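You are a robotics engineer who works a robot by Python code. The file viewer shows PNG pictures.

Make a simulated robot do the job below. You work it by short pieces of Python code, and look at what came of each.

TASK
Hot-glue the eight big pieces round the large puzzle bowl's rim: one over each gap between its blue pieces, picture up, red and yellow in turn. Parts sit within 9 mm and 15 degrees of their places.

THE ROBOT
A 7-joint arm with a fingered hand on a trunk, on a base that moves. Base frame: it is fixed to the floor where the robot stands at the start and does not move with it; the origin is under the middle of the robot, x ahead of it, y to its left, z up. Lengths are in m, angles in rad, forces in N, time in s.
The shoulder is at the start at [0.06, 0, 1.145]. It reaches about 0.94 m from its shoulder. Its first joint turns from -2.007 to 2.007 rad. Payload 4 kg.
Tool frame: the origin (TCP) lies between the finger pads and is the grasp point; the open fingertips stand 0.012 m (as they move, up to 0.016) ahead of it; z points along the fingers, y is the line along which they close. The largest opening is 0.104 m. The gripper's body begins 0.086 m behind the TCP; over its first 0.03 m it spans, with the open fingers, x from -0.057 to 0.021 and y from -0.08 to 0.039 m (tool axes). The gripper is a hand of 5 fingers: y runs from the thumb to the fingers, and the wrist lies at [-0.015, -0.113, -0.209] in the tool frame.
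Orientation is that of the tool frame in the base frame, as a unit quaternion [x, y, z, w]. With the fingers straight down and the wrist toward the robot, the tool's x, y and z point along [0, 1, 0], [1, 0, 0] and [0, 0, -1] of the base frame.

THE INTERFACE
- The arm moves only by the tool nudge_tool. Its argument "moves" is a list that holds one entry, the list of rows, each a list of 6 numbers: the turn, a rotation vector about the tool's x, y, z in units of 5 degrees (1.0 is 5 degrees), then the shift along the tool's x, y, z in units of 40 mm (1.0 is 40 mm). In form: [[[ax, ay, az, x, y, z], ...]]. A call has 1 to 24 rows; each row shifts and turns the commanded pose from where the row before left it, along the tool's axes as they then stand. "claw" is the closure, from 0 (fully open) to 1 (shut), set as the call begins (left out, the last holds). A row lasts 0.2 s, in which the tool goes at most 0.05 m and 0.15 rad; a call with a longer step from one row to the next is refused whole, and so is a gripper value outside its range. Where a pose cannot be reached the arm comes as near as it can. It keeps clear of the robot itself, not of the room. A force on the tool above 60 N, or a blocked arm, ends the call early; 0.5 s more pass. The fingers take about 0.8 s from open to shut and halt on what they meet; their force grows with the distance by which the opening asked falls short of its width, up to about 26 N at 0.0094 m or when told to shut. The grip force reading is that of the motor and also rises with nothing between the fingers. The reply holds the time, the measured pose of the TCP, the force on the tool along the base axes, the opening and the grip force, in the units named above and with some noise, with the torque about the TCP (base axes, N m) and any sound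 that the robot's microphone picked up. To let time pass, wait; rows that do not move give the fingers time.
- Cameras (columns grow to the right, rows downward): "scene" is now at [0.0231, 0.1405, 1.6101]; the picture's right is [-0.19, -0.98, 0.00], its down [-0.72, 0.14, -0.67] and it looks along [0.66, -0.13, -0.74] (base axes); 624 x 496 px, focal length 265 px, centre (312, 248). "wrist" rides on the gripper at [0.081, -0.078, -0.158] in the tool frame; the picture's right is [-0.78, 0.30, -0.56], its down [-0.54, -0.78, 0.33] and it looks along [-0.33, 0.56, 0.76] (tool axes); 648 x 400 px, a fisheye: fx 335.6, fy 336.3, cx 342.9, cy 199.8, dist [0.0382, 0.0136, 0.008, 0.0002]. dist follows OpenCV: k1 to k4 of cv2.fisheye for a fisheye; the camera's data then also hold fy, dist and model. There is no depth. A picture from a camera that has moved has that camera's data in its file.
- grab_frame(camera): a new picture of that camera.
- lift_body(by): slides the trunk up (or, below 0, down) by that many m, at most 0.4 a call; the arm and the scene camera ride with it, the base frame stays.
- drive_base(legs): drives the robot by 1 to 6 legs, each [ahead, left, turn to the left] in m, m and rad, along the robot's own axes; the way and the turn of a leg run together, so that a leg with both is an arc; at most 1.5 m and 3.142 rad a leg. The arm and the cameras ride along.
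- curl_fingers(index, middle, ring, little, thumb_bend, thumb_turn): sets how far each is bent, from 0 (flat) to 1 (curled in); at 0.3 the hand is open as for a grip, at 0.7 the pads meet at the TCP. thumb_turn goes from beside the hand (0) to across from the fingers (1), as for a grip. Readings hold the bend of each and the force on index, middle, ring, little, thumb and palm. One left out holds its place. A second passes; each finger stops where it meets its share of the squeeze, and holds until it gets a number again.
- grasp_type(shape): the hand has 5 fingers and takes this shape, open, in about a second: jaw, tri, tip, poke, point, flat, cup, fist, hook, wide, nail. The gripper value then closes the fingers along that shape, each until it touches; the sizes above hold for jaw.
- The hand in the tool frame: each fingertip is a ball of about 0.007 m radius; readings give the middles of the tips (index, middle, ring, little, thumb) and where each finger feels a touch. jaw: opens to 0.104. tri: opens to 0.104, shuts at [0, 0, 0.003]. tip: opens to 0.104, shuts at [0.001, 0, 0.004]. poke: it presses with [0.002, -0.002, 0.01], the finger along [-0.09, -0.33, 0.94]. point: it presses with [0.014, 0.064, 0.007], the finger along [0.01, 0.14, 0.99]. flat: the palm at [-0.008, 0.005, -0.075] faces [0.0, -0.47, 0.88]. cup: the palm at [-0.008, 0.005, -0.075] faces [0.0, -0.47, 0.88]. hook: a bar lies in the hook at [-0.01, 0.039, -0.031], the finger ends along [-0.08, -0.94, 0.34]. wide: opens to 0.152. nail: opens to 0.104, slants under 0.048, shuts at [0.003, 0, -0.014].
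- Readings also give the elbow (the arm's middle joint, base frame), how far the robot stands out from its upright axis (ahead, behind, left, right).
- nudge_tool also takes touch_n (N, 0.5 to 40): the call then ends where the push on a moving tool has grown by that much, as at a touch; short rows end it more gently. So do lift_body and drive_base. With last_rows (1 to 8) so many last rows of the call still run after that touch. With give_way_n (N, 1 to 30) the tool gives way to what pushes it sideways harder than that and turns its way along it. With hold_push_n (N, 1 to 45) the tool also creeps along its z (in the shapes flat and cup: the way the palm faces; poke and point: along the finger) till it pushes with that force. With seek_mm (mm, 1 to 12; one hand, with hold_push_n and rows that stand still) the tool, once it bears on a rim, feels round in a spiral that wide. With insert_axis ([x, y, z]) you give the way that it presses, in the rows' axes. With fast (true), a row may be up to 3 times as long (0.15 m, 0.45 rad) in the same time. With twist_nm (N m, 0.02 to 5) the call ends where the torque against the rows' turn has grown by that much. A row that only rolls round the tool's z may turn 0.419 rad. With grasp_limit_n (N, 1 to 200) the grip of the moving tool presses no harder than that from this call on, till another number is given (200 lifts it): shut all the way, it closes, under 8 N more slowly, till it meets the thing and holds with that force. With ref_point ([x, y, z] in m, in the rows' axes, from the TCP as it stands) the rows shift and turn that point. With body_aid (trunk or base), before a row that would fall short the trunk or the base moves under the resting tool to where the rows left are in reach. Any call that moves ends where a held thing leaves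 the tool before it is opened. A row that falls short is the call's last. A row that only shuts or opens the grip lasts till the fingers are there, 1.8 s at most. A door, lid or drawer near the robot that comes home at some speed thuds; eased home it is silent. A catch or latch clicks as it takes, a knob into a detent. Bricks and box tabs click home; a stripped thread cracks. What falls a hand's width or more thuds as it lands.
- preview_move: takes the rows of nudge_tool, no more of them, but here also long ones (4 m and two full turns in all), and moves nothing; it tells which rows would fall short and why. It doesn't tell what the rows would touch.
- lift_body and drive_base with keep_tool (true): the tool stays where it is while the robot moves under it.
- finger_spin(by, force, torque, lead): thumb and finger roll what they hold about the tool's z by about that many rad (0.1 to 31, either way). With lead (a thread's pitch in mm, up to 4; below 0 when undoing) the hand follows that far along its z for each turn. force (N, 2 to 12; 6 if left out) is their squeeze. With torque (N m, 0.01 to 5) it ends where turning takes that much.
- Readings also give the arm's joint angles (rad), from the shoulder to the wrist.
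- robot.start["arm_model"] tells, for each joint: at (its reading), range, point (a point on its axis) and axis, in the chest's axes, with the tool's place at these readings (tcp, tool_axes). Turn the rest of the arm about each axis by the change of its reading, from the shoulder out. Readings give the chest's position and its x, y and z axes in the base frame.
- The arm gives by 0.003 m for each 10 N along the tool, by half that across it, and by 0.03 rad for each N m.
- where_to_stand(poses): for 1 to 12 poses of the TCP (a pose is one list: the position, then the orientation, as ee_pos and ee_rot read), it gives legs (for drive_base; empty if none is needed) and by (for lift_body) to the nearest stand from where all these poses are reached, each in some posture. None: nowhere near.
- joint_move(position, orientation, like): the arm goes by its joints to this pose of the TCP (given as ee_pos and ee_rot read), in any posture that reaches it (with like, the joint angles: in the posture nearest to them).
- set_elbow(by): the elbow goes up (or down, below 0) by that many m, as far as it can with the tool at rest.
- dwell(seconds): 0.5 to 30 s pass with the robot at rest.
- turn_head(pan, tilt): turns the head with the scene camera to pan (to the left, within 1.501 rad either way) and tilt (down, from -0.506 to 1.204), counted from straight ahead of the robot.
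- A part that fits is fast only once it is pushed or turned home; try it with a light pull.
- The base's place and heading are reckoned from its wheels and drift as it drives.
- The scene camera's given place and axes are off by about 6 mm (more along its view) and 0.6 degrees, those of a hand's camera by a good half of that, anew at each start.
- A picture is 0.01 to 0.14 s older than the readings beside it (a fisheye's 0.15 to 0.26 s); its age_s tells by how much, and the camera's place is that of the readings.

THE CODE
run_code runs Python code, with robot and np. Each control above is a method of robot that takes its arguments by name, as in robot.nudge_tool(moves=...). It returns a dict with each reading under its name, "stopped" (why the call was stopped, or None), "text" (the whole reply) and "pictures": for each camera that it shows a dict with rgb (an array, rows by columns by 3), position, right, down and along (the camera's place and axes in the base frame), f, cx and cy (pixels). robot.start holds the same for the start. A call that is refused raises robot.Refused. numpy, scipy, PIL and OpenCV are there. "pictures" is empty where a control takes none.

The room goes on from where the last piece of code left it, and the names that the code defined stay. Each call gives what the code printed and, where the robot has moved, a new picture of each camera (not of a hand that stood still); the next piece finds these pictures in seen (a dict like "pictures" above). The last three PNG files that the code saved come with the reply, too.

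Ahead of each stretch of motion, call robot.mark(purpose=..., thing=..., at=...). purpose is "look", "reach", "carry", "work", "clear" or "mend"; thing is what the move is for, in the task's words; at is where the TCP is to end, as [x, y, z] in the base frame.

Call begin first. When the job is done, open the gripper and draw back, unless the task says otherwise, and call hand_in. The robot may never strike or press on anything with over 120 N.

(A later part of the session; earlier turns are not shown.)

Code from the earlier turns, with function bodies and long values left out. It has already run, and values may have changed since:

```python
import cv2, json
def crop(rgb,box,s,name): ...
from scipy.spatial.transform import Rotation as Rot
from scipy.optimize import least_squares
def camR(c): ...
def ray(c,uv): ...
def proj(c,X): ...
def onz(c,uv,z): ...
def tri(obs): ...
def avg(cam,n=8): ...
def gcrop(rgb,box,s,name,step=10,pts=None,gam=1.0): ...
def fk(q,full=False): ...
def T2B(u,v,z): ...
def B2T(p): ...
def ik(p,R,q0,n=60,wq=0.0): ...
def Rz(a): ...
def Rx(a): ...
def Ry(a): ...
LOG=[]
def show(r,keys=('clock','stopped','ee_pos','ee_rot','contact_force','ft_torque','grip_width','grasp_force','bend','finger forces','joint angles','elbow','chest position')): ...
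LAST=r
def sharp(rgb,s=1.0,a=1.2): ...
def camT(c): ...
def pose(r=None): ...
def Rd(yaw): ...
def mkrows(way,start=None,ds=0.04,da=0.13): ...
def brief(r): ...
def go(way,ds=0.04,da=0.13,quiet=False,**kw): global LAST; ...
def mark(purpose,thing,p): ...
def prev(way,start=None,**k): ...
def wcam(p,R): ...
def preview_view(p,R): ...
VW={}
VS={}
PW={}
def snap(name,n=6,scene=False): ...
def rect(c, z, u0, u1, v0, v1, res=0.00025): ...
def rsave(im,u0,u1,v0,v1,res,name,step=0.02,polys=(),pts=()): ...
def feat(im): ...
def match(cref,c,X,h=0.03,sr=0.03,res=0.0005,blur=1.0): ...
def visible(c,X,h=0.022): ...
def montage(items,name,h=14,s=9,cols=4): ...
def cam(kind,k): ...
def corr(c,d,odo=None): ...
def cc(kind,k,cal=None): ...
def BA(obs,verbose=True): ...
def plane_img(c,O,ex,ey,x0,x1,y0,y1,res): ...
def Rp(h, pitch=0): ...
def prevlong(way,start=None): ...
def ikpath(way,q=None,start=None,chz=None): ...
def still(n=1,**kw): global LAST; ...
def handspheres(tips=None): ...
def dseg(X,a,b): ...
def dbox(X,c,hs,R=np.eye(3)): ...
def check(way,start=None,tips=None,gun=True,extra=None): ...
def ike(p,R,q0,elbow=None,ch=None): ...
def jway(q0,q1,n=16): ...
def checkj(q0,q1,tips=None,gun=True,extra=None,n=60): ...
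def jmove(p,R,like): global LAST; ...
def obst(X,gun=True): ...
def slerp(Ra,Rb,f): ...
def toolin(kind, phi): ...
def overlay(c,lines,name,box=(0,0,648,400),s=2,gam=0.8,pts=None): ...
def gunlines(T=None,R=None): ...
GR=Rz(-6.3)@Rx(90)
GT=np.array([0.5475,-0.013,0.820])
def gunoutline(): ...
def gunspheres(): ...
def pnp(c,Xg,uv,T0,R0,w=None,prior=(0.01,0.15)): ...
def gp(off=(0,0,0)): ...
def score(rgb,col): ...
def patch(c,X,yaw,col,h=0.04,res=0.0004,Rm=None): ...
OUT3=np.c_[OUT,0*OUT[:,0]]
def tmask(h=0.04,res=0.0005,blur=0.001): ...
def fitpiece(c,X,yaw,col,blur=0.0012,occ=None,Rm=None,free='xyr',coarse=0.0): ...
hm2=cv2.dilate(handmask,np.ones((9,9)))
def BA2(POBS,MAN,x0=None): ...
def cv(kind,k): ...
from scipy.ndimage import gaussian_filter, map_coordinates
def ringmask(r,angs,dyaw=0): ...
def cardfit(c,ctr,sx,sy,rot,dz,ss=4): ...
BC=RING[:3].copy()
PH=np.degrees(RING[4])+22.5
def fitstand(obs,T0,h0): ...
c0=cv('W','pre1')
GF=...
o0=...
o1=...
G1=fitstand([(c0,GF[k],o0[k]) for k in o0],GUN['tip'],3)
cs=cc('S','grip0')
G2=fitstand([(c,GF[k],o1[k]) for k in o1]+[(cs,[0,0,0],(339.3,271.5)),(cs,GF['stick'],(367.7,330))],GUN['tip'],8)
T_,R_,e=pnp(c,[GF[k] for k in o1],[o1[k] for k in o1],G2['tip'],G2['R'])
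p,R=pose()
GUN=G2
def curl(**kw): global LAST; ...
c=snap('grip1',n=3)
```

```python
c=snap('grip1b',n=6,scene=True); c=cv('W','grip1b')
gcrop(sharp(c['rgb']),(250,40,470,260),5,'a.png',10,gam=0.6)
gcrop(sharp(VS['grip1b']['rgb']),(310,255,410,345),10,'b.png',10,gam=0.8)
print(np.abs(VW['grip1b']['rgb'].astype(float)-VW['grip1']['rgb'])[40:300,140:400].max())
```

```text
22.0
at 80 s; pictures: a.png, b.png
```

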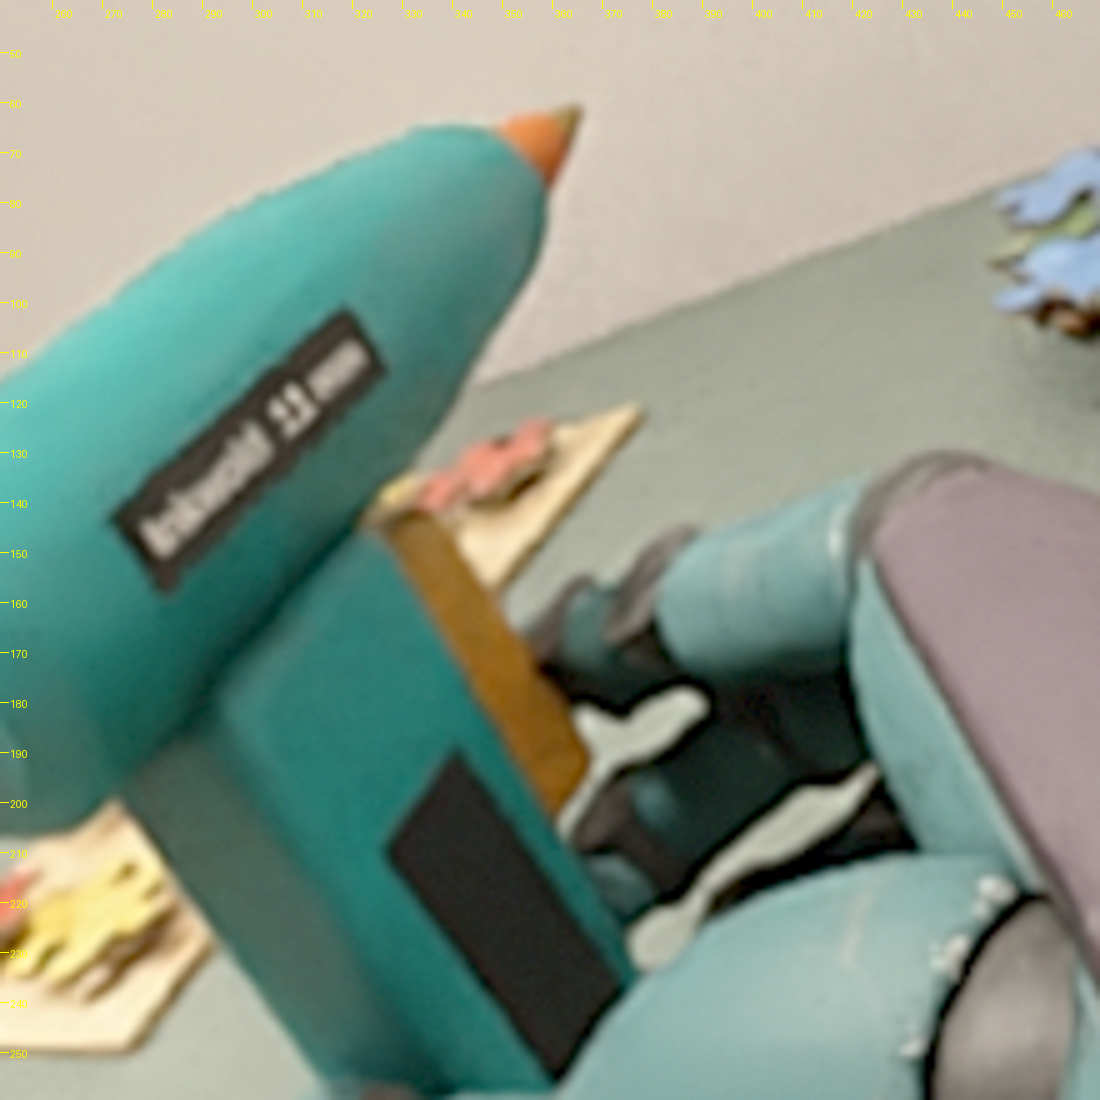

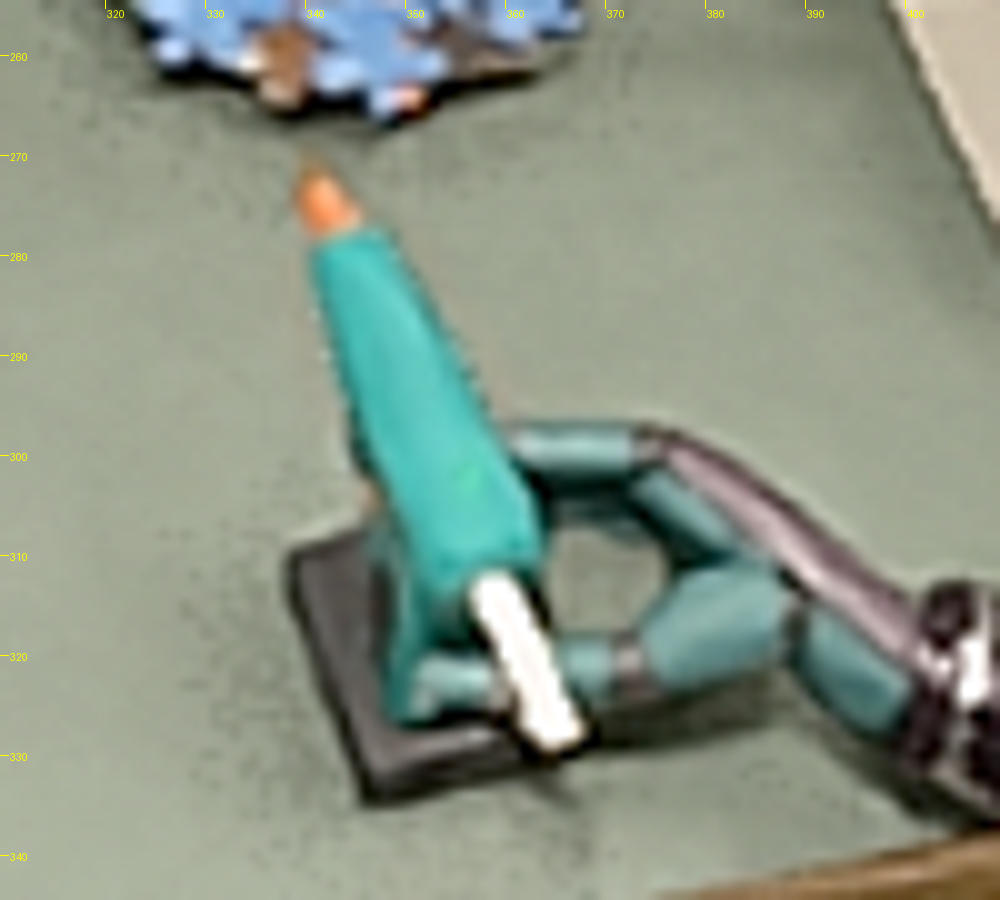

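```python
mark('carry','glue gun',pose()[0]+[0,0,0.03])
curl(index=0.22)
p,R=pose(); PGRIP=(p.copy(),R.copy())
c=snap('grip2',n=3)
go([(p+[0,0,0.03],R,0.012)])
print(LAST['fingertips'],LAST.get('touch'),LAST['ft_torque'])
c=snap('grip3',n=4,scene=True)
gcrop(sharp(c['rgb']),(130,30,450,370),3.5,'a.png',10,gam=0.6)
```

```text
t=80.5 stop=None p=[0.4862 0.162  0.8697] ypr=[  6.  -11.4  74.7] F=[0.6 0.2 1.7] w=0.0681 gf=13.5 bend=[0.23, 0.52, 0.58, 0.3, 0.71, 0.98] ff=[0.0, 5.7, 8.1, 0.0, 13.3, 0.1]
   q=[1.417, 1.436, 0.497, 1.824, 0.742, 1.066, -1.597] elbow=[ 0.2355 -0.1235  1.1937] chest=[0.1258 0.2177 1.147 ]
   tips [[0.0071, 0.0699, -0.0029], [-0.012, 0.0284, 0.0055], [-0.03, 0.0225, 0.0006], [-0.0445, 0.0567, -0.0186], [0.007, -0.0121, 0.0035]] touch [None, [-0.01, 0.0236, 0.0064], [-0.0292, 0.018, 0.0009], None, [0.0065, -0.0076, 0.0047]]
t=81.7 stop=None p=[0.4873 0.1617 0.9003] ypr=[  5.9 -10.6  74.7] F=[-0.3  0.1 -4.1] w=0.0666 gf=14.8 bend=[0.23, 0.53, 0.61, 0.3, 0.71, 0.97] ff=[0.0, 9.9, 6.3, 0.0, 12.5, 0.0]
   q=[1.422, 1.347, 0.511, 1.885, 0.775, 1.07, -1.571] elbow=[ 0.2303 -0.1192  1.2261] chest=[0.1261 0.2176 1.1474]
   err mm [ 1.1 -0.2  0.6] deg [-0.07  0.75 -0.04]
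[[0.0071, 0.0699, -0.0029], [-0.0128, 0.0267, 0.0059], [-0.0296, 0.0187, 0.0002], [-0.0449, 0.0564, -0.0191], [0.0098, -0.0109, 0.0037]] [None, [-0.0113, 0.0234, 0.0065], [-0.0291, 0.0147, -0.0001], None, [0.0076, -0.007, 0.0049]] [-0.02, 0.08, 0.0]
at 82 s; pictures: scene, wrist, a.png
```

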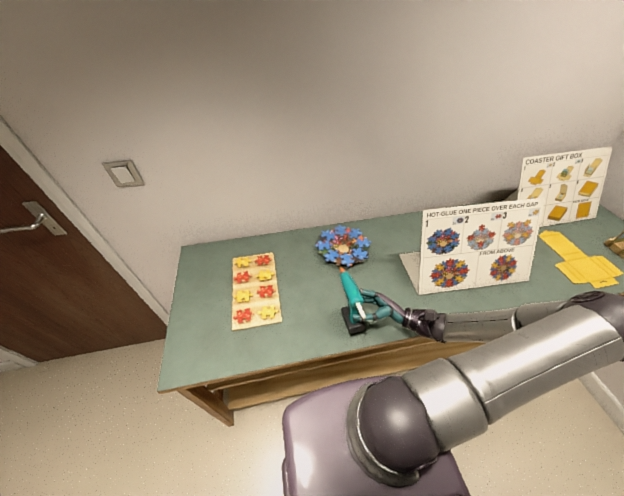

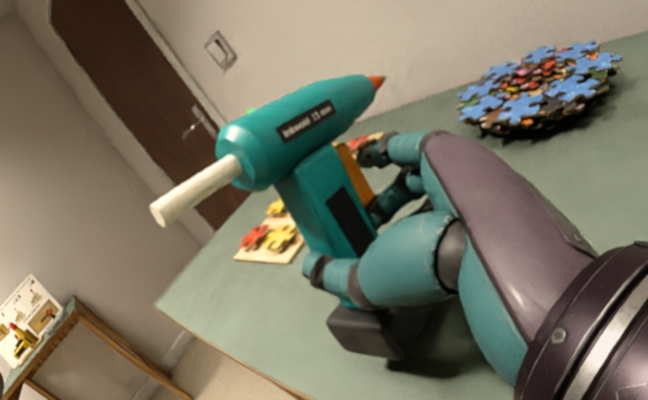

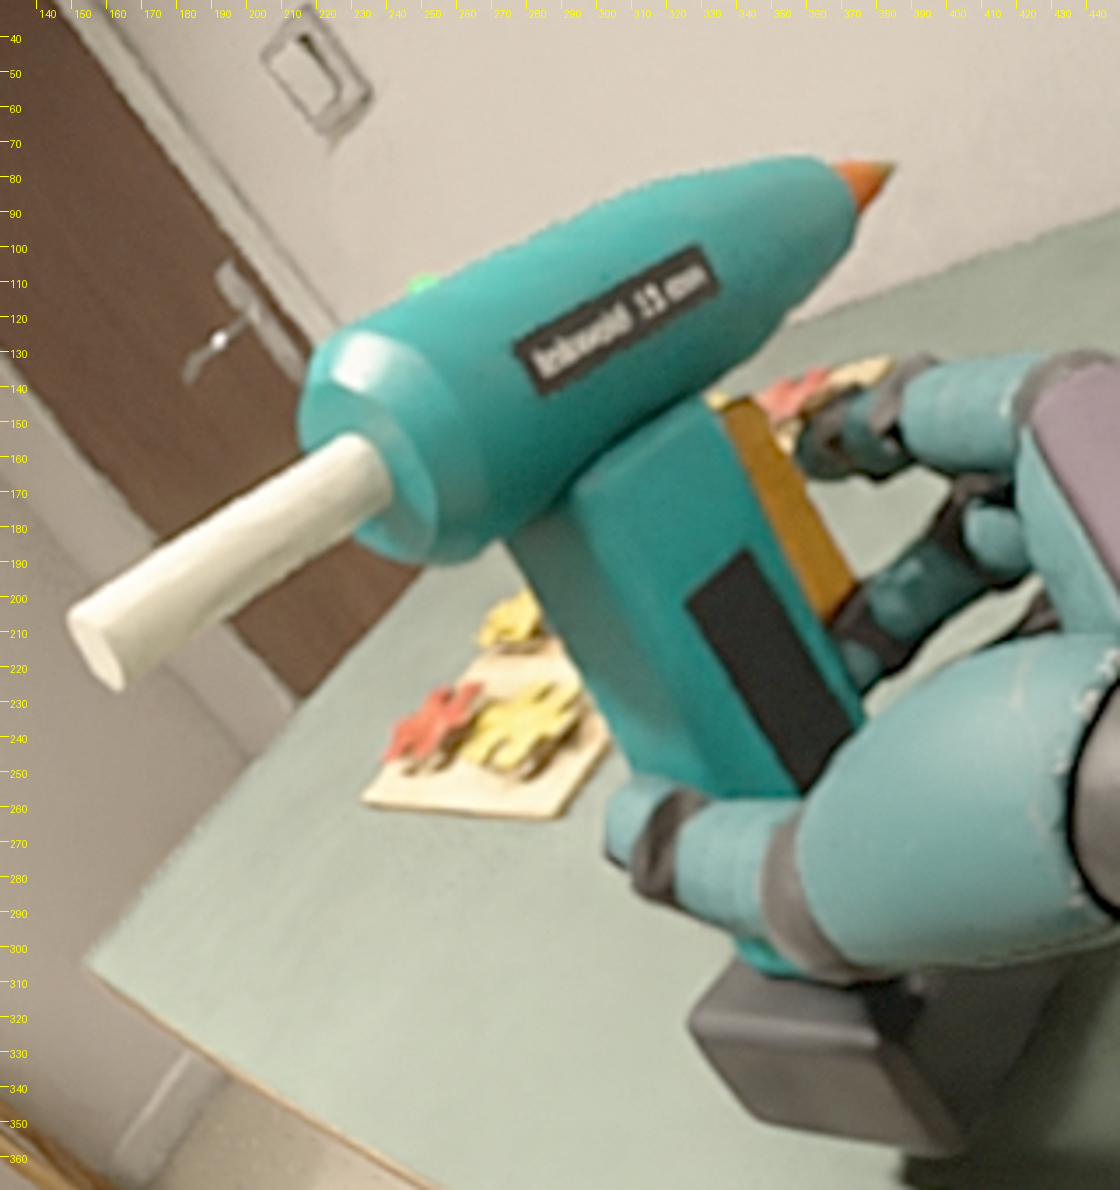

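```python
c1=cv('W','ly1')
for n,uv,z in [('lBu',(198.7,360.5),0.838),('lBl',(198.7,349.7),0.838),('lFu',(250.9,361),0.838),('lFl',(251.3,351),0.838),('stick',(116.5,347),0.819)]:
    print(n,GR.T@(onz(c1,uv,z)[0]-GT))
o2={'tip':(366,60.3),'lFu':(319.3,101),'lFl':(327,113),'lBu':(271,143),'lBl':(282.3,158.7),'pFT':(341,188.5),'pBT':(326.3,210),'pBB':(361.5,256),'tFB':(367.5,191),'tFT':(335,141),'stick':(161,254)}
o3={'tip':(385.5,76.5),'lFu':(329,98.5),'lFl':(335.3,112),'lBu':(275.7,127.3),'lBl':(284.7,143),'pFT':(342.3,185.5),'pBT':(324.7,201),'tFT':(344,142),'stick':(156.5,216)}
o0['stick']=(151,287.5)
sets=[('pre1',o0),('grip0',o1),('grip1b',o2),('grip3',o3)]
def gfm(x):
    G=dict(GF); lb,lf,lh,ly,pf,pb,pt,pbm,py,st,tf=x
    G.update(lFu=[lf,-ly,lh],lFl=[lf,-ly,-lh],lBu=[lb,-ly,lh],lBl=[lb,-ly,-lh],pFT=[pf,-py,pt],pBT=[pb,-py,pt],pFB=[pf,-py,pbm],pBB=[pb,-py,pbm],stick=[st,0,0],tFB=[tf,-0.006,-0.063],tFT=[tf,-0.006,-0.0215]); return G
xm0=np.array([-0.140,-0.0965,0.0043,0.0188,-0.1156,-0.133,-0.0397,-0.0945,0.0162,-0.204,-0.0872])
def f(x):
    G=gfm(x[:11]);out=[(x[:11]-xm0)/0.0012]
    for j,(k,o) in enumerate(sets):
        y=x[11+6*j:17+6*j]; R=Rot.from_rotvec(y[3:]).as_matrix()@G2['R']; T=G2['tip']+y[:3]+([0,0,0.03] if k=='grip3' else 0)
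        w=np.array([0.3 if n in('tFT','tFB') else 0.5 if n=='stick' else 1 for n in o])[:,None]
        out.append(((proj(cv('W',k),T+np.array([G[n] for n in o])@R.T)-np.array(list(o.values())))*w).ravel()/0.6)
        if j<2: out.append(np.r_[y[2]/0.001,y[3:5]/0.004])
    return np.concatenate(out)
s=least_squares(f,np.r_[xm0,np.zeros(24)],x_scale=0.001); print(s.x[:11],np.sqrt((s.fun**2).mean())); GF=gfm(s.x[:11])
GP={}
for j,(k,o) in enumerate(sets):
    y=s.x[11+6*j:17+6*j]; R=Rot.from_rotvec(y[3:]).as_matrix()@G2['R']; T=G2['tip']+y[:3]+([0,0,0.03] if k=='grip3' else 0); GP[k]=(T,R)
    p,Rt=PW[k]; print(k,T,Rot.from_matrix(R).as_euler('ZYX',degrees=True).round(1),'tip in tool',Rt.T@(T-p))
```

```text
lBu [-0.1405  0.018   0.005 ]
lBl [-0.1406  0.018  -0.0035]
lFu [-0.0971  0.018   0.0053]
lFl [-0.0967  0.018  -0.0031]
stick [-0.2046 -0.001  -0.0005]
[-0.1387 -0.0955  0.0043  0.0207 -0.1151 -0.1314 -0.0423 -0.0902  0.0163 -0.2048 -0.0877] 2.3718790855083878
pre1 [0.6124 0.1665 0.9392] [ 3.4  0.2 -0.5] tip in tool [0.0406 0.1369 0.0423]
grip0 [0.6173 0.1784 0.9398] [ 4.7 -0.3  0.2] tip in tool [ 0.0433  0.1424 -0.0081]
grip1b [0.629  0.1779 0.9421] [ 0.7 -0.4  3.4] tip in tool [ 0.042   0.1541 -0.0094]
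grip3 [0.634  0.1729 0.9474] [-0.6 10.3 -3. ] tip in tool [ 0.0175  0.1533 -0.009 ]
at 82 s; pictures: none, as the robot has not moved
```

```python
o2.pop('pBB')
s=least_squares(f,np.r_[xm0,np.zeros(24)],x_scale=0.001); print(s.x[:11],np.sqrt((s.fun**2).mean())); GF=gfm(s.x[:11])
for j,(k,o) in enumerate(sets):
    y=s.x[11+6*j:17+6*j]; R=Rot.from_rotvec(y[3:]).as_matrix()@G2['R']; T=G2['tip']+y[:3]+([0,0,0.03] if k=='grip3' else 0); GP[k]=(T,R)
    p,Rt=PW[k]; print(k,T,Rot.from_matrix(R).as_euler('ZYX',degrees=True).round(1),'tip in tool',Rt.T@(T-p))
def gun_edges(c,T,R):
    # returns list of (3D point in gun frame, 3D tangent, outward 3D direction, kind)
    E=[]
    def quad(names,kind,n):
        Q=np.array([GF[k] for k in names]);ctr=Q.mean(0)
        for i in range(4):
            a,b=Q[i],Q[(i+1)%4];m=max(2,int(np.linalg.norm(b-a)/0.004))
            for f_ in np.linspace(0.18,0.82,m):
                X=a+(b-a)*f_;t=(b-a)/np.linalg.norm(b-a);o=X-ctr;o-=t*(o@t);E.append((X,t,o/np.linalg.norm(o),kind))
    quad(['lFu','lFl','lBl','lBu'],'dark',0);quad(['pFT','pFB','pBB','pBT'],'dark',0)
    Cg=R.T@(c['position']-T); rho=np.hypot(Cg[1],Cg[2]); a0=np.arctan2(Cg[2],Cg[1])
    def sil(s0,r0,s1,r1,n,kind):
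        k=(r1-r0)/(s1-s0); ca=(r0+k*(Cg[0]-s0))/rho
        if abs(ca)>0.97: return
        for sg in(-1,1):
            a=a0+sg*np.arccos(ca);e=np.array([0,np.cos(a),np.sin(a)]);t=np.array([1,0,0])+k*e
            for s_ in np.linspace(s0,s1,n): E.append((np.array([s_,0,0])+(r0+k*(s_-s0))*e,t/np.linalg.norm(t),e,kind))
    sil(-0.2,0.0055,-0.170,0.0055,6,'stick');sil(-0.029,0.0077,-0.017,0.0058,4,'cone');sil(-0.145,0.019,-0.095,0.019,8,'teal');sil(-0.07,0.0172,-0.045,0.014,5,'teal')
    return E
def chan(rgb):
    f=cv2.GaussianBlur(rgb.astype(np.float32),(0,0),0.6);s=f.sum(2)+30
    return {'dark':-(f[...,1]-f[...,0])/s*4-np.log(s)*0.5,'stick':np.log(s)*1.5-(f[...,1]-f[...,0])/s*2,'cone':(f[...,0]-f[...,2])/s*3,'teal':(f[...,1]-f[...,0])/s*4}
def trackgun(c,T,R,tip=None,ranges=(9,6,4,3,2),stand=False,verbose=True):
    ch=chan(c['rgb']);ctr=np.array([-0.1245,0,-0.07])
    for rg in ranges:
        E=gun_edges(c,T,R);X=np.array([e[0] for e in E]);P0=proj(c,T+X@R.T);t=proj(c,T+(X+1e-3*np.array([e[1] for e in E]))@R.T)-P0;t/=np.linalg.norm(t,axis=1)[:,None]
        n=np.c_[-t[:,1],t[:,0]];o=proj(c,T+(X+1e-3*np.array([e[2] for e in E]))@R.T)-P0;n*=np.sign((n*o).sum(1))[:,None]
        ds=np.arange(-rg-1,rg+1.01,0.25);tg=[];w=[]
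        for i,e in enumerate(E):
            pr=np.mean([map_coordinates(ch[e[3]],(P0[i]+ds[:,None]*n[i]+k*t[i]).T[::-1],order=1,mode='nearest') for k in(-1,0,1)],0)
            g=pr[:-8]-pr[8:]
            if e[3]=='stick': g=np.abs(g)
            j=np.argmax(g*np.exp(-0.5*(ds[4:-4]/(1.2*rg))**2));tg.append(P0[i]+ds[4:-4][j]*n[i]);w.append((g[j]>0.12)*(0.5 if e[3]=='teal' else 1))
        tg=np.array(tg);w=np.array(w,float);C0=T+R@ctr
        def un(x):
            R1=Rot.from_rotvec(x[3:]).as_matrix()@R;return C0+x[:3]-R1@ctr,R1
        def f(x):
            T1,R1=un(x);r=((proj(c,T1+X@R1.T)-tg)*n).sum(1)*w
            ex_=[x[:3]/0.02,x[3:]/0.3]
            if tip is not None: ex_.append((proj(c,T1)[0]-tip)*3)
            if stand: ex_.append(np.r_[(T1[2]-0.9395)/0.0003,R1[2,:2]/0.002])
            return np.concatenate([r]+ex_)
        s=least_squares(f,np.zeros(6),x_scale=0.01,loss='cauchy',f_scale=max(0.8,rg/3));T,R=un(s.x)
    r=s.fun[:len(E)][w>0]
    if verbose: print('track',T,Rot.from_matrix(R).as_euler('ZYX',degrees=True).round(1),'n',int((w>0).sum()),'/',len(E),'med',np.median(np.abs(r)).round(2),'inl',(np.abs(r)<1.2).mean().round(2))
    return T,R,tg[w>0]
for k in GP:
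    T,R,tg=trackgun(cv('W',k),GP[k][0]+[0.002,-0.002,0.002],GP[k][1]); print('   ',(T-GP[k][0])*1000,proj(cv('W',k),T),dict(sets)[k]['tip'])
gcrop(VW['grip3']['rgb'],(130,30,450,370),3.5,'a.png',10,gam=0.6,pts=tg)
```

```text
[-0.1397 -0.097   0.0041  0.0202 -0.1164 -0.133  -0.0402 -0.0941  0.0159 -0.2024 -0.0883] 0.703060117115445
pre1 [0.6141 0.1678 0.9395] [ 3.6 -0.   0. ] tip in tool [0.0408 0.1387 0.0434]
grip0 [0.6138 0.1759 0.9405] [ 6.2 -0.2  0. ] tip in tool [ 0.0441  0.1388 -0.0105]
grip1b [0.6206 0.1733 0.9413] [3.7 0.7 0.5] tip in tool [ 0.042   0.1453 -0.0133]
grip3 [0.6296 0.1702 0.9483] [ 1.2 10.3 -3.1] tip in tool [ 0.0185  0.1488 -0.0116]
track [0.6136 0.175  0.9376] [6.5 0.5 0.4] n 99 / 104 med 0.26 inl 0.98
    [-0.4637  7.1732 -1.8163] [[319.9493 107.7004]] (324, 103)
track [0.613  0.1789 0.9398] [7.7 0.2 0.2] n 87 / 104 med 0.23 inl 0.99
    [-0.8268  2.9246 -0.7328] [[353.933   67.5305]] (356.3, 64.7)
track [0.6199 0.1778 0.94  ] [5.7 1.2 0. ] n 83 / 104 med 0.22 inl 0.98
    [-0.7076  4.455  -1.2938] [[362.3887  64.3118]] (366, 60.3)
track [0.6288 0.1745 0.948 ] [ 3.3 10.4 -3. ] n 84 / 104 med 0.24 inl 1.0
    [-0.7998  4.3012 -0.2943] [[380.9009  78.8752]] (385.5, 76.5)
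at 82 s; pictures: a.png
```

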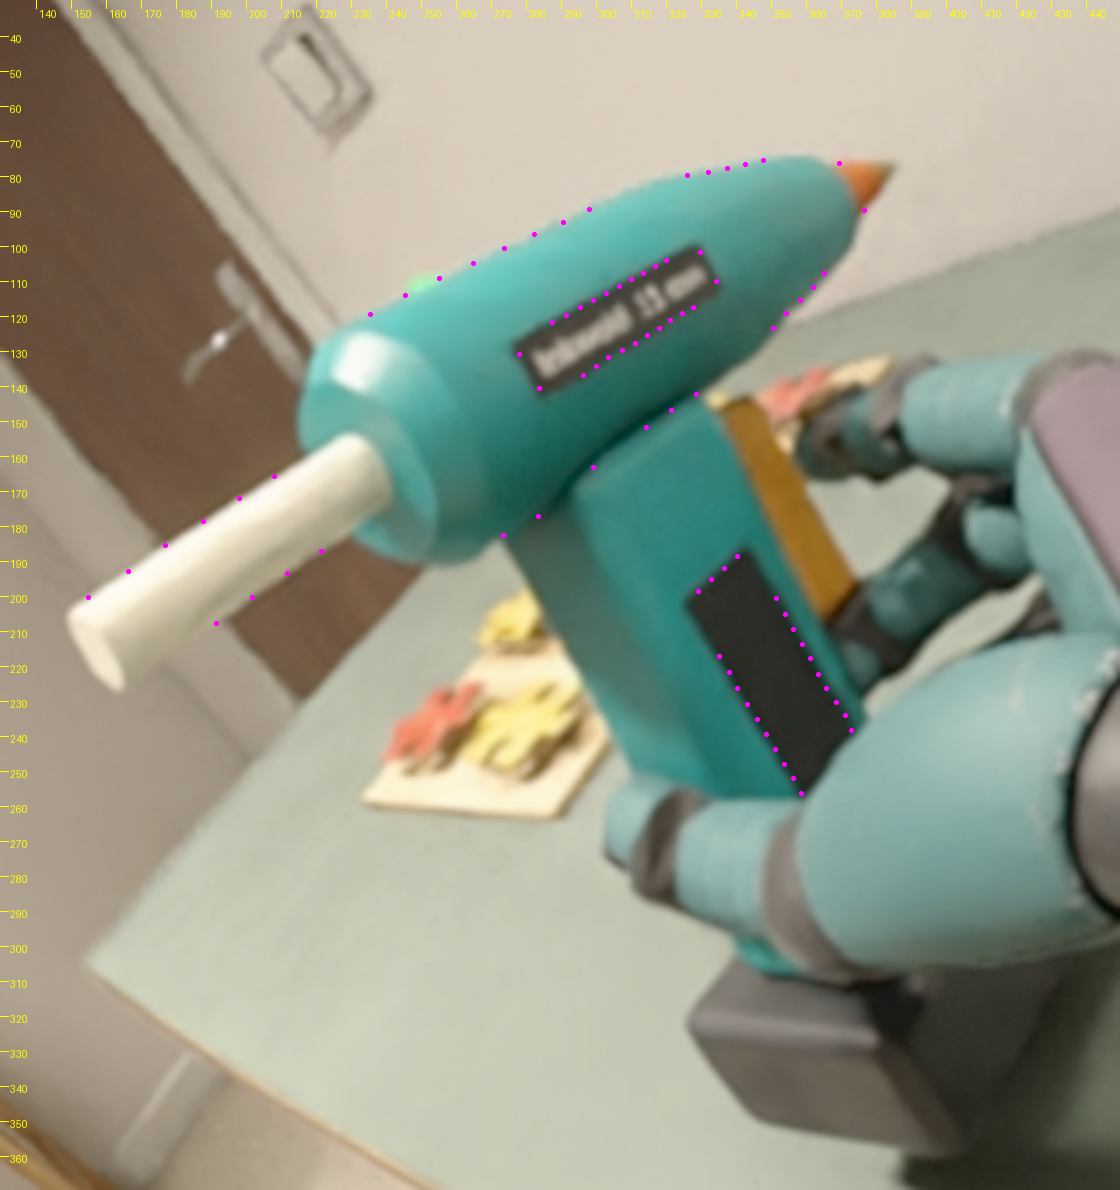

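```python
T,R,_=trackgun(cv('W','grip3'),*GP['grip3'],tip=np.array([385.5,76.5]))
p,Rt=PW['grip3']; IH=(Rt.T@(T-p),Rt.T@R); print(IH)
def gap(k,r,lat=0.0,z=None): return np.r_[BC[:2],BC[2] if z is None else z]+Rz(PH+45*k)@[r,lat,0]
def Rglue(hg=-50,lean=15): return Rz(hg)@Rx(lean)@Ry(90)
def tool4gun(T,Rg,ih=None):
    ih=ih or IH; Rt=Rg@ih[1].T; return T-Rt@ih[0],Rt
def gunextra(ih=None):
    ih=ih or IH; G=gunspheres(); return np.c_[ih[0]+G[:,:3]@ih[1].T,G[:,3]]
print(Rglue()[:,0])
p,R=pose()
for k in (0,6,2,4):
    Pn,Rn=tool4gun(gap(k,0.067,0,0.86),Rglue())
    way=[(p+[0.03,0,0.05],slerp(R,Rn,0.1)),((p+Pn)/2+[0,0,0.06],slerp(R,Rn,0.6)),(Pn,Rn)]
    print('gap',k); check(way,gun=False,extra=gunextra()); ikpath(way)
print(prevlong(way))
```

```text
track [0.6295 0.1733 0.948 ] [ 2.5 10.3 -3. ] n 86 / 104 med 0.22 inl 1.0
(array([ 0.0191,  0.1489, -0.0085]), array([[-0.3594,  0.2048,  0.9104],
       [ 0.9324,  0.0391,  0.3593],
       [ 0.038 ,  0.978 , -0.205 ]]))
[ 0.1983  0.1664 -0.9659]
gap 0
 seg 0 {}
 seg 1 {}
 seg 2 {'bowl': (0.015, 39, 1.0)}
[0.5173 0.1617 0.9503] q [ 1.4   1.22  0.57  1.95  0.9   1.05 -1.39] err 0.0 elbow [ 0.24 -0.11  1.27] wrist [ 0.41 -0.05  0.96]
[0.6476 0.1564 1.0036] q [ 1.21  1.09  0.65  1.92  1.31  0.84 -0.68] err 0.0 elbow [ 0.29 -0.07  1.31] wrist [ 0.49 -0.02  1.02]
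[0.8079 0.151  0.9868] q [0.86 1.12 0.59 1.57 1.39 0.62 0.15] err 0.0 elbow [ 0.39 -0.02  1.3 ] wrist [0.62 0.01 1.04]
gap 6
 seg 0 {}
 seg 1 {}
 seg 2 {'card': (-0.01, 37, 1.0), 'bowl': (0.015, 39, 1.0)}
[0.5173 0.1617 0.9503] q [ 1.4   1.22  0.57  1.95  0.9   1.05 -1.39] err 0.0 elbow [ 0.24 -0.11  1.27] wrist [ 0.41 -0.05  0.96]
[0.6248 0.1149 1.0036] q [ 1.26  1.06  0.57  1.89  1.22  0.95 -0.61] err 0.0 elbow [ 0.28 -0.07  1.32] wrist [ 0.46 -0.06  1.02]
[0.7623 0.068  0.9868] q [0.97 1.08 0.47 1.55 1.27 0.81 0.23] err 0.0 elbow [ 0.36 -0.04  1.31] wrist [ 0.58 -0.07  1.04]
gap 2
 seg 0 {}
 seg 1 {}
 seg 2 {'bowl': (0.015, 39, 1.0)}
[0.5173 0.1617 0.9503] q [ 1.4   1.22  0.57  1.95  0.9   1.05 -1.39] err 0.0 elbow [ 0.24 -0.11  1.27] wrist [ 0.41 -0.05  0.96]
[0.6061 0.1792 1.0036] q [ 1.29  1.07  0.66  2.07  1.35  0.82 -0.81] err 0.0 elbow [ 0.27 -0.08  1.31] wrist [0.44 0.   1.02]
[0.7249 0.1967 0.9868] q [ 1.04  1.09  0.74  1.91  1.64  0.52 -0.26] err 0.0 elbow [ 0.34 -0.05  1.31] wrist [0.54 0.06 1.04]
gap 4
 seg 0 {}
 seg 1 {}
 seg 2 {'bowl': (0.015, 39, 1.0)}
[0.5173 0.1617 0.9503] q [ 1.4   1.22  0.57  1.95  0.9   1.05 -1.39] err 0.0 elbow [ 0.24 -0.11  1.27] wrist [ 0.41 -0.05  0.96]
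[0.5833 0.1377 1.0036] q [ 1.34  1.03  0.58  2.03  1.24  0.93 -0.72] err 0.0 elbow [ 0.25 -0.07  1.33] wrist [ 0.42 -0.04  1.02]
[0.6792 0.1137 0.9868] q [ 1.12  1.    0.55  1.9   1.39  0.75 -0.05] err 0.0 elbow [ 0.31 -0.05  1.33] wrist [ 0.49 -0.03  1.04]
every row is in reach
at 82 s; pictures: scene, wrist
```

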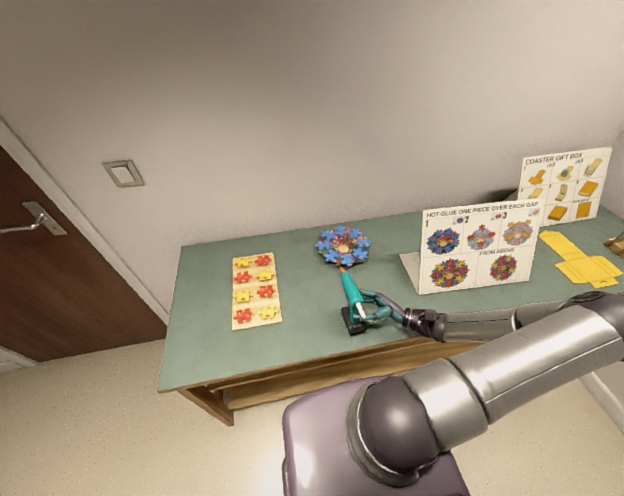

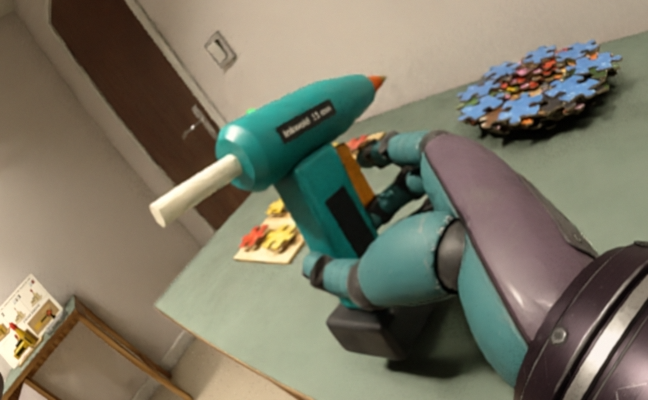

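```python
p,R=pose(); RGL=Rglue(-74,15)
Pn,Rn=tool4gun(gap(0,0.067,0,0.865),RGL)
way=[(p+[0.03,0,0.05],slerp(R,Rn,0.1)),((p+Pn)/2+[0,0,0.06],slerp(R,Rn,0.6)),(Pn+[-0.02,0,0.025],slerp(R,Rn,0.95)),(Pn,Rn,0.015)]
check(way,gun=False,extra=gunextra()); ikpath(way); print(prevlong(way))
mark('carry','glue gun',Pn)
go(way,da=0.12)
print(LAST['fingertips'],LAST.get('touch'),LAST['ft_torque'])
c=snap('gl1',n=4,scene=True)
gcrop(sharp(c['rgb']),(250,0,500,200),4.8,'a.png',10,gam=0.8)
gcrop(sharp(VS['gl1']['rgb']),(290,170,410,280),9,'b.png',10,gam=0.8)
```

```text
seg 0 {}
 seg 1 {}
 seg 2 {}
 seg 3 {'bowl': (0.02, 39, 1.0)}
[0.5173 0.1617 0.9503] q [ 1.43  1.24  0.58  1.96  0.92  1.04 -1.42] err 0.0 elbow [ 0.23 -0.11  1.26] wrist [ 0.4  -0.05  0.96]
[0.6575 0.17   1.0061] q [ 1.36  1.27  0.85  2.09  1.77  0.66 -1.2 ] err 0.0 elbow [ 0.26 -0.11  1.25] wrist [0.46 0.04 1.  ]
[0.8077 0.1782 1.0168] q [ 0.96  1.16  0.92  1.86  2.75  0.51 -1.19] err 0.0 elbow [ 0.37 -0.05  1.28] wrist [0.58 0.12 1.06]
[0.8277 0.1782 0.9918] q [ 0.89  1.21  0.89  1.79  2.83  0.5  -1.18] err 0.0 elbow [ 0.39 -0.04  1.27] wrist [0.6  0.13 1.04]
every row is in reach
t=86.6 stop=None p=[0.8272 0.1792 0.9923] ypr=[-36.   62.6 118.5] F=[ 0.1  0.5 -3.7] w=0.0648 gf=13.9 bend=[0.23, 0.52, 0.61, 0.3, 0.73, 0.97] ff=[0.0, 9.1, 7.7, 0.1, 11.8, 0.0]
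   q=[0.836, 1.147, 0.805, 1.796, 2.751, 0.538, -1.025] elbow=[ 0.397  -0.0191  1.2917] chest=[0.1262 0.2179 1.1456]
   err mm [-0.5  1.   0.5] deg [-0.13 -0.28 -0.  ]
[[0.0071, 0.0699, -0.0029], [-0.0129, 0.0294, 0.0079], [-0.031, 0.0189, -0.0006], [-0.0449, 0.0564, -0.0191], [0.0093, -0.0091, 0.0042]] [None, [-0.0113, 0.0253, 0.0069], [-0.0283, 0.0158, 0.0002], None, [0.0085, -0.0042, 0.0035]] [-0.06, 0.01, 0.01]
at 87 s; pictures: scene, wrist, a.png, b.png
```

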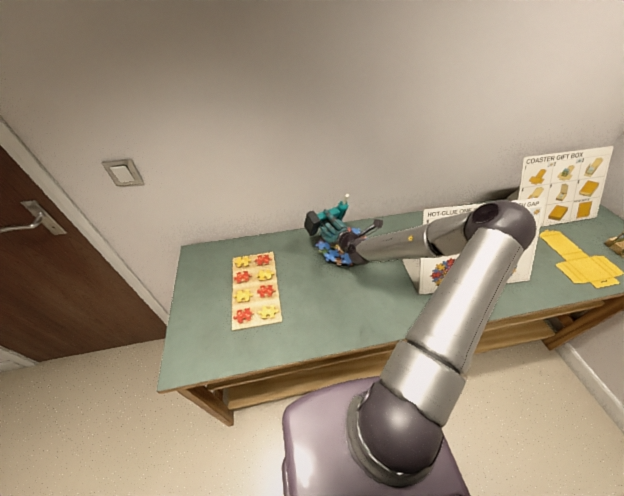

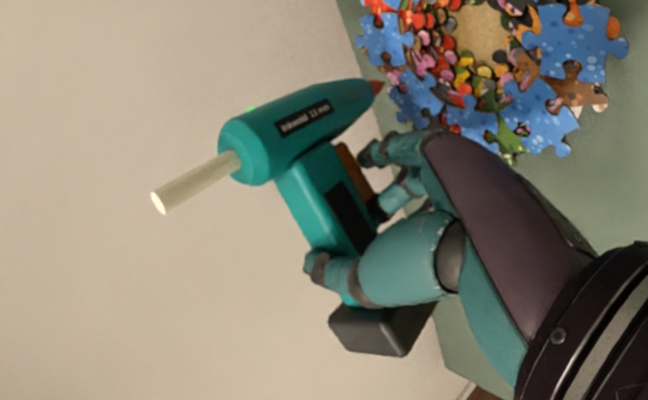

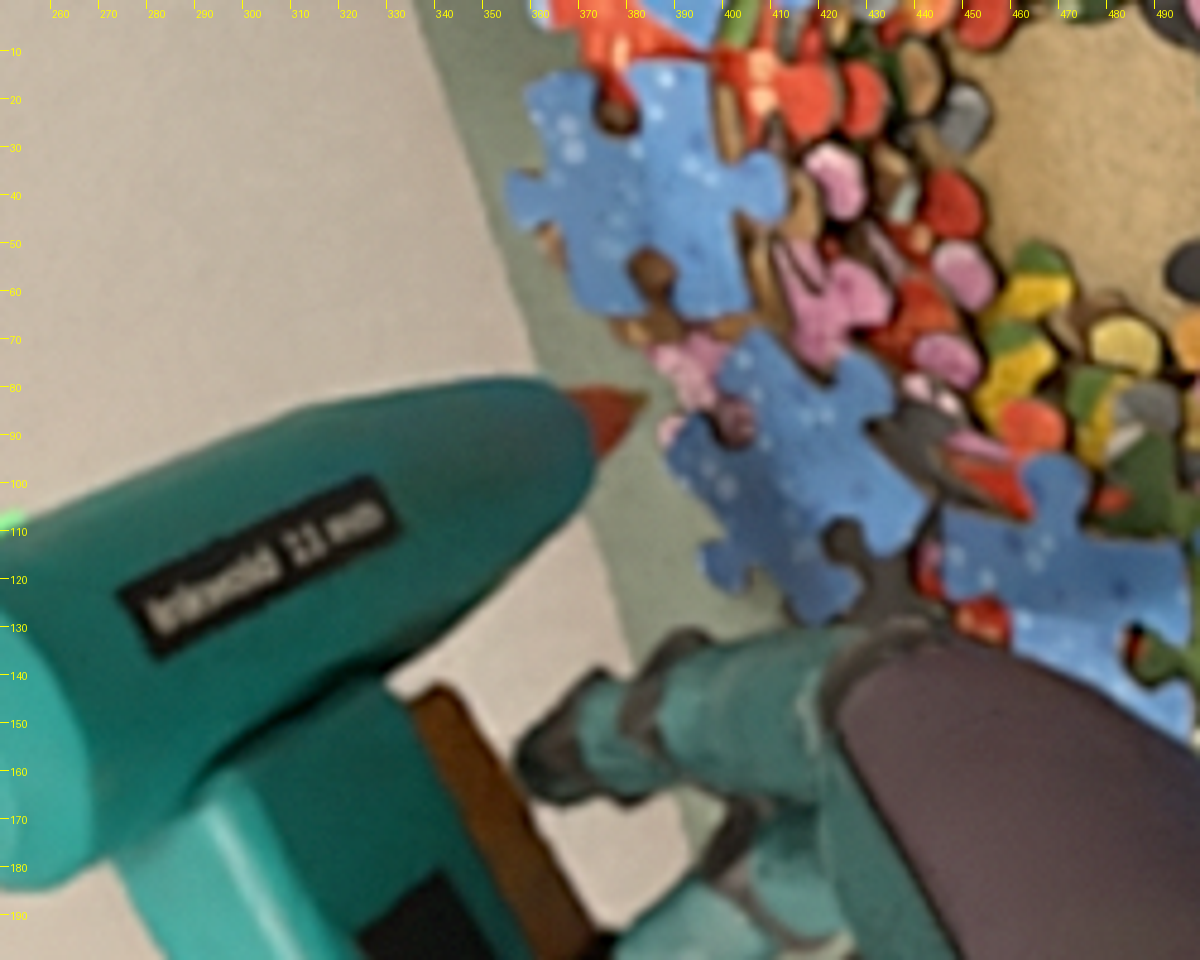

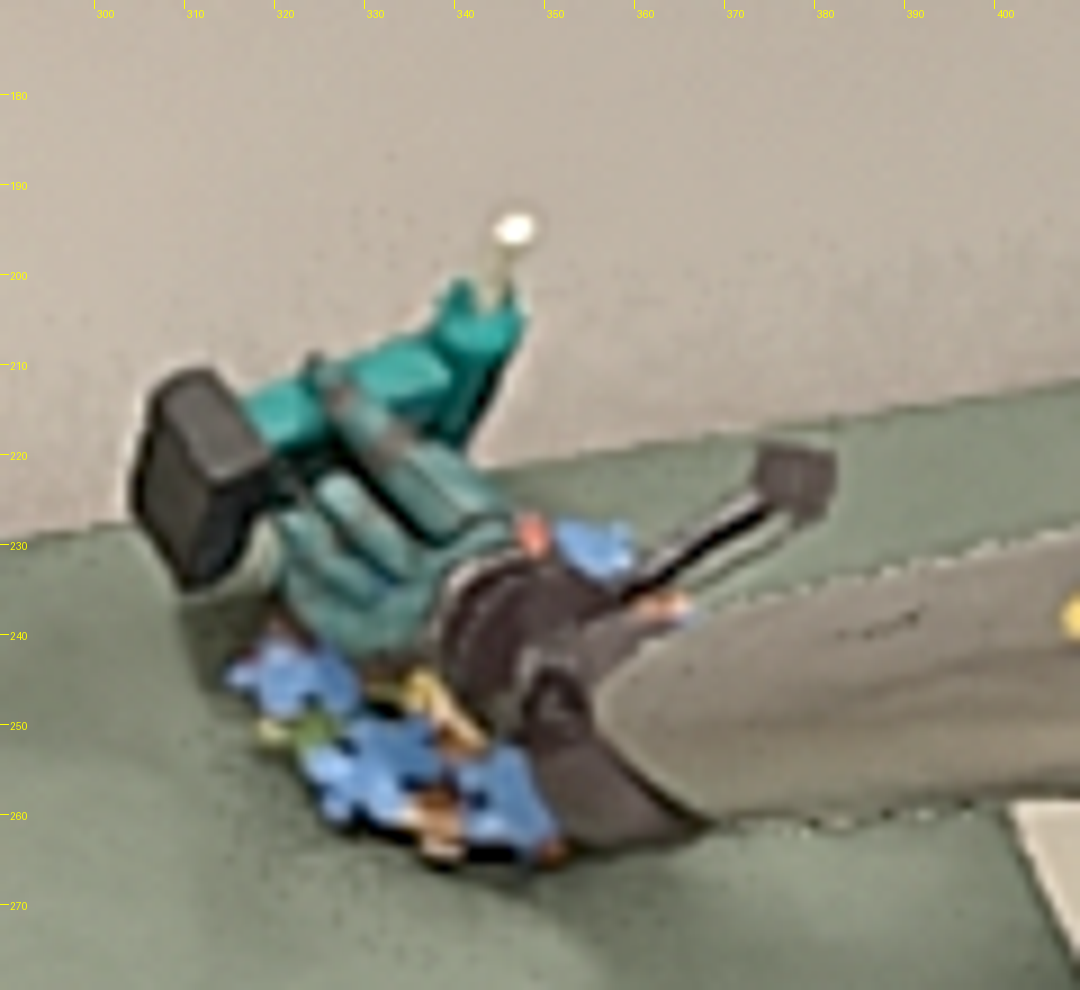

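```python
def blue(i): return np.r_[BC[:2],BC[2]]+Rz(PH-22.5+45*i)@[0.078,0,0],PH-22.5+45*i
def ringfix(c,occ=None,verbose=True,thr=0.85):
    D=[]
    for i in range(8):
        X,yaw=blue(i)
        if (X-c['position'])@c['along']<0.05: continue
        r=fitpiece(c,X,yaw,'b',occ=hm2 if occ is None else occ)
        if r and r[2]>thr and r[3]>0.6: D.append(np.r_[i,(r[0]-X)[:2]*1000,r[1]-yaw,r[2]])
    D=np.array(D)
    if verbose: print('ring offsets',D.round(1).tolist())
    return D
def gunpose(name,tip=None,ih=None,**k):
    global IH
    ih=ih or IH; c=cv('W',name);p,Rt=PW[name]
    T,R,tg=trackgun(c,p+Rt@ih[0],Rt@ih[1],tip=None if tip is None else np.array(tip,float),**k)
    IH=(Rt.T@(T-p),Rt.T@R); return T,R
def ingap(X,k): return Rz(PH+45*k).T@(X-BC)
T,R=gunpose('gl1',tip=(384.7,82.7)); print(IH[0],'tip in gap frame',ingap(T,0))
D=ringfix(cv('W','gl1'))
def bluelines(): 
    L=[blue(i)[0]+OUT3@Rz(blue(i)[1]).T for i in range(8)]; return [np.vstack([l,l[:1]]) for l in L]
overlay(cv('W','gl1'),bluelines()+[np.array([T,np.r_[T[:2],BC[2]]])],'a.png',(330,0,640,170),4)
```

```text
track [0.8868 0.122  0.8616] [25.5 75.6 95. ] n 83 / 104 med 0.24 inl 0.99
[ 0.0164  0.1537 -0.0038] tip in gap frame [0.0729 0.0023 0.0234]
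ring offsets [[0.0, 2.6, -1.4, -0.3, 0.9], [1.0, 2.2, -0.9, -0.4, 1.0], [3.0, 1.7, -0.9, -0.3, 1.0], [4.0, 1.3, -1.4, 0.0, 0.9]]
at 87 s; pictures: a.png
```

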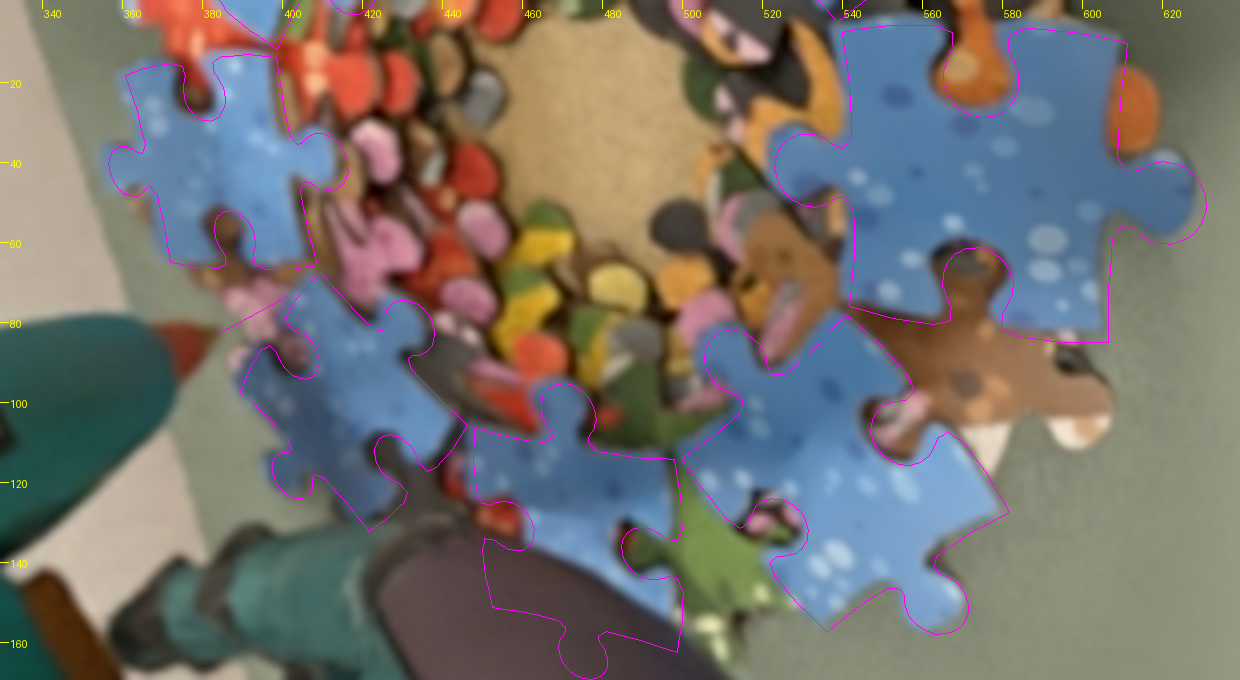

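```python
OFF=np.array([0.0023,-0.0011,0])
def tipto(X):
    p,R=pose(); return (np.array(X)-R@IH[0],R)
mark('work','glue gun',tipto(gap(0,0.067,0.016,BC[2]+0.008)+OFF)[0])
go([tipto(gap(0,0.067,0.016,BC[2]+0.008)+OFF)],ds=0.008)
curl(index=0.37)
c=snap('gl2',n=3)
gcrop(sharp(c['rgb']),(300,20,450,220),6,'a.png',10,gam=0.7)
T,R=gunpose('gl2'); print(IH[0],ingap(T-OFF,0),proj(cv('W','gl2'),T))
```

```text
t=87.7 stop=None p=[0.8195 0.1899 0.9778] ypr=[-36.   62.6 118.5] F=[ 0.5 -0.5 -3.2] w=0.0648 gf=14.6 bend=[0.23, 0.52, 0.61, 0.3, 0.73, 0.97] ff=[0.0, 9.2, 7.7, 0.1, 11.6, 0.1]
   q=[0.812, 1.171, 0.782, 1.813, 2.754, 0.588, -1.035] elbow=[ 0.4054 -0.0147  1.2799] chest=[0.1263 0.2179 1.1456]
   err mm [-0.5  0.2  0.9] deg [0. 0. 0.]
t=88.6 stop=None p=[0.8195 0.1896 0.9776] ypr=[-36.   62.6 118.5] F=[-0.1  0.3 -3.9] w=0.0529 gf=17.4 bend=[0.34, 0.53, 0.62, 0.3, 0.72, 0.97] ff=[7.5, 6.6, 6.0, 0.0, 14.2, 0.0]
   q=[0.812, 1.171, 0.78, 1.813, 2.754, 0.588, -1.035] elbow=[ 0.4054 -0.0147  1.2799] chest=[0.1262 0.2179 1.1456]
   tips [[0.007, 0.0557, 0.0021], [-0.0118, 0.0271, 0.0059], [-0.0314, 0.0187, 0.0002], [-0.0449, 0.0564, -0.0191], [0.0092, -0.0118, 0.0049]] touch [[0.0098, 0.0505, -0.0063], [-0.0101, 0.0227, 0.0056], [-0.0287, 0.0142, -0.0001], None, [0.0079, -0.0082, 0.005]]
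track [0.8818 0.1288 0.8512] [15.9 74.8 85. ] n 82 / 104 med 0.26 inl 1.0
[ 0.0222  0.1519 -0.0022] [0.0681 0.0119 0.0129] [[376.3966  81.5617]]
at 89 s; pictures: scene, wrist, a.png
```

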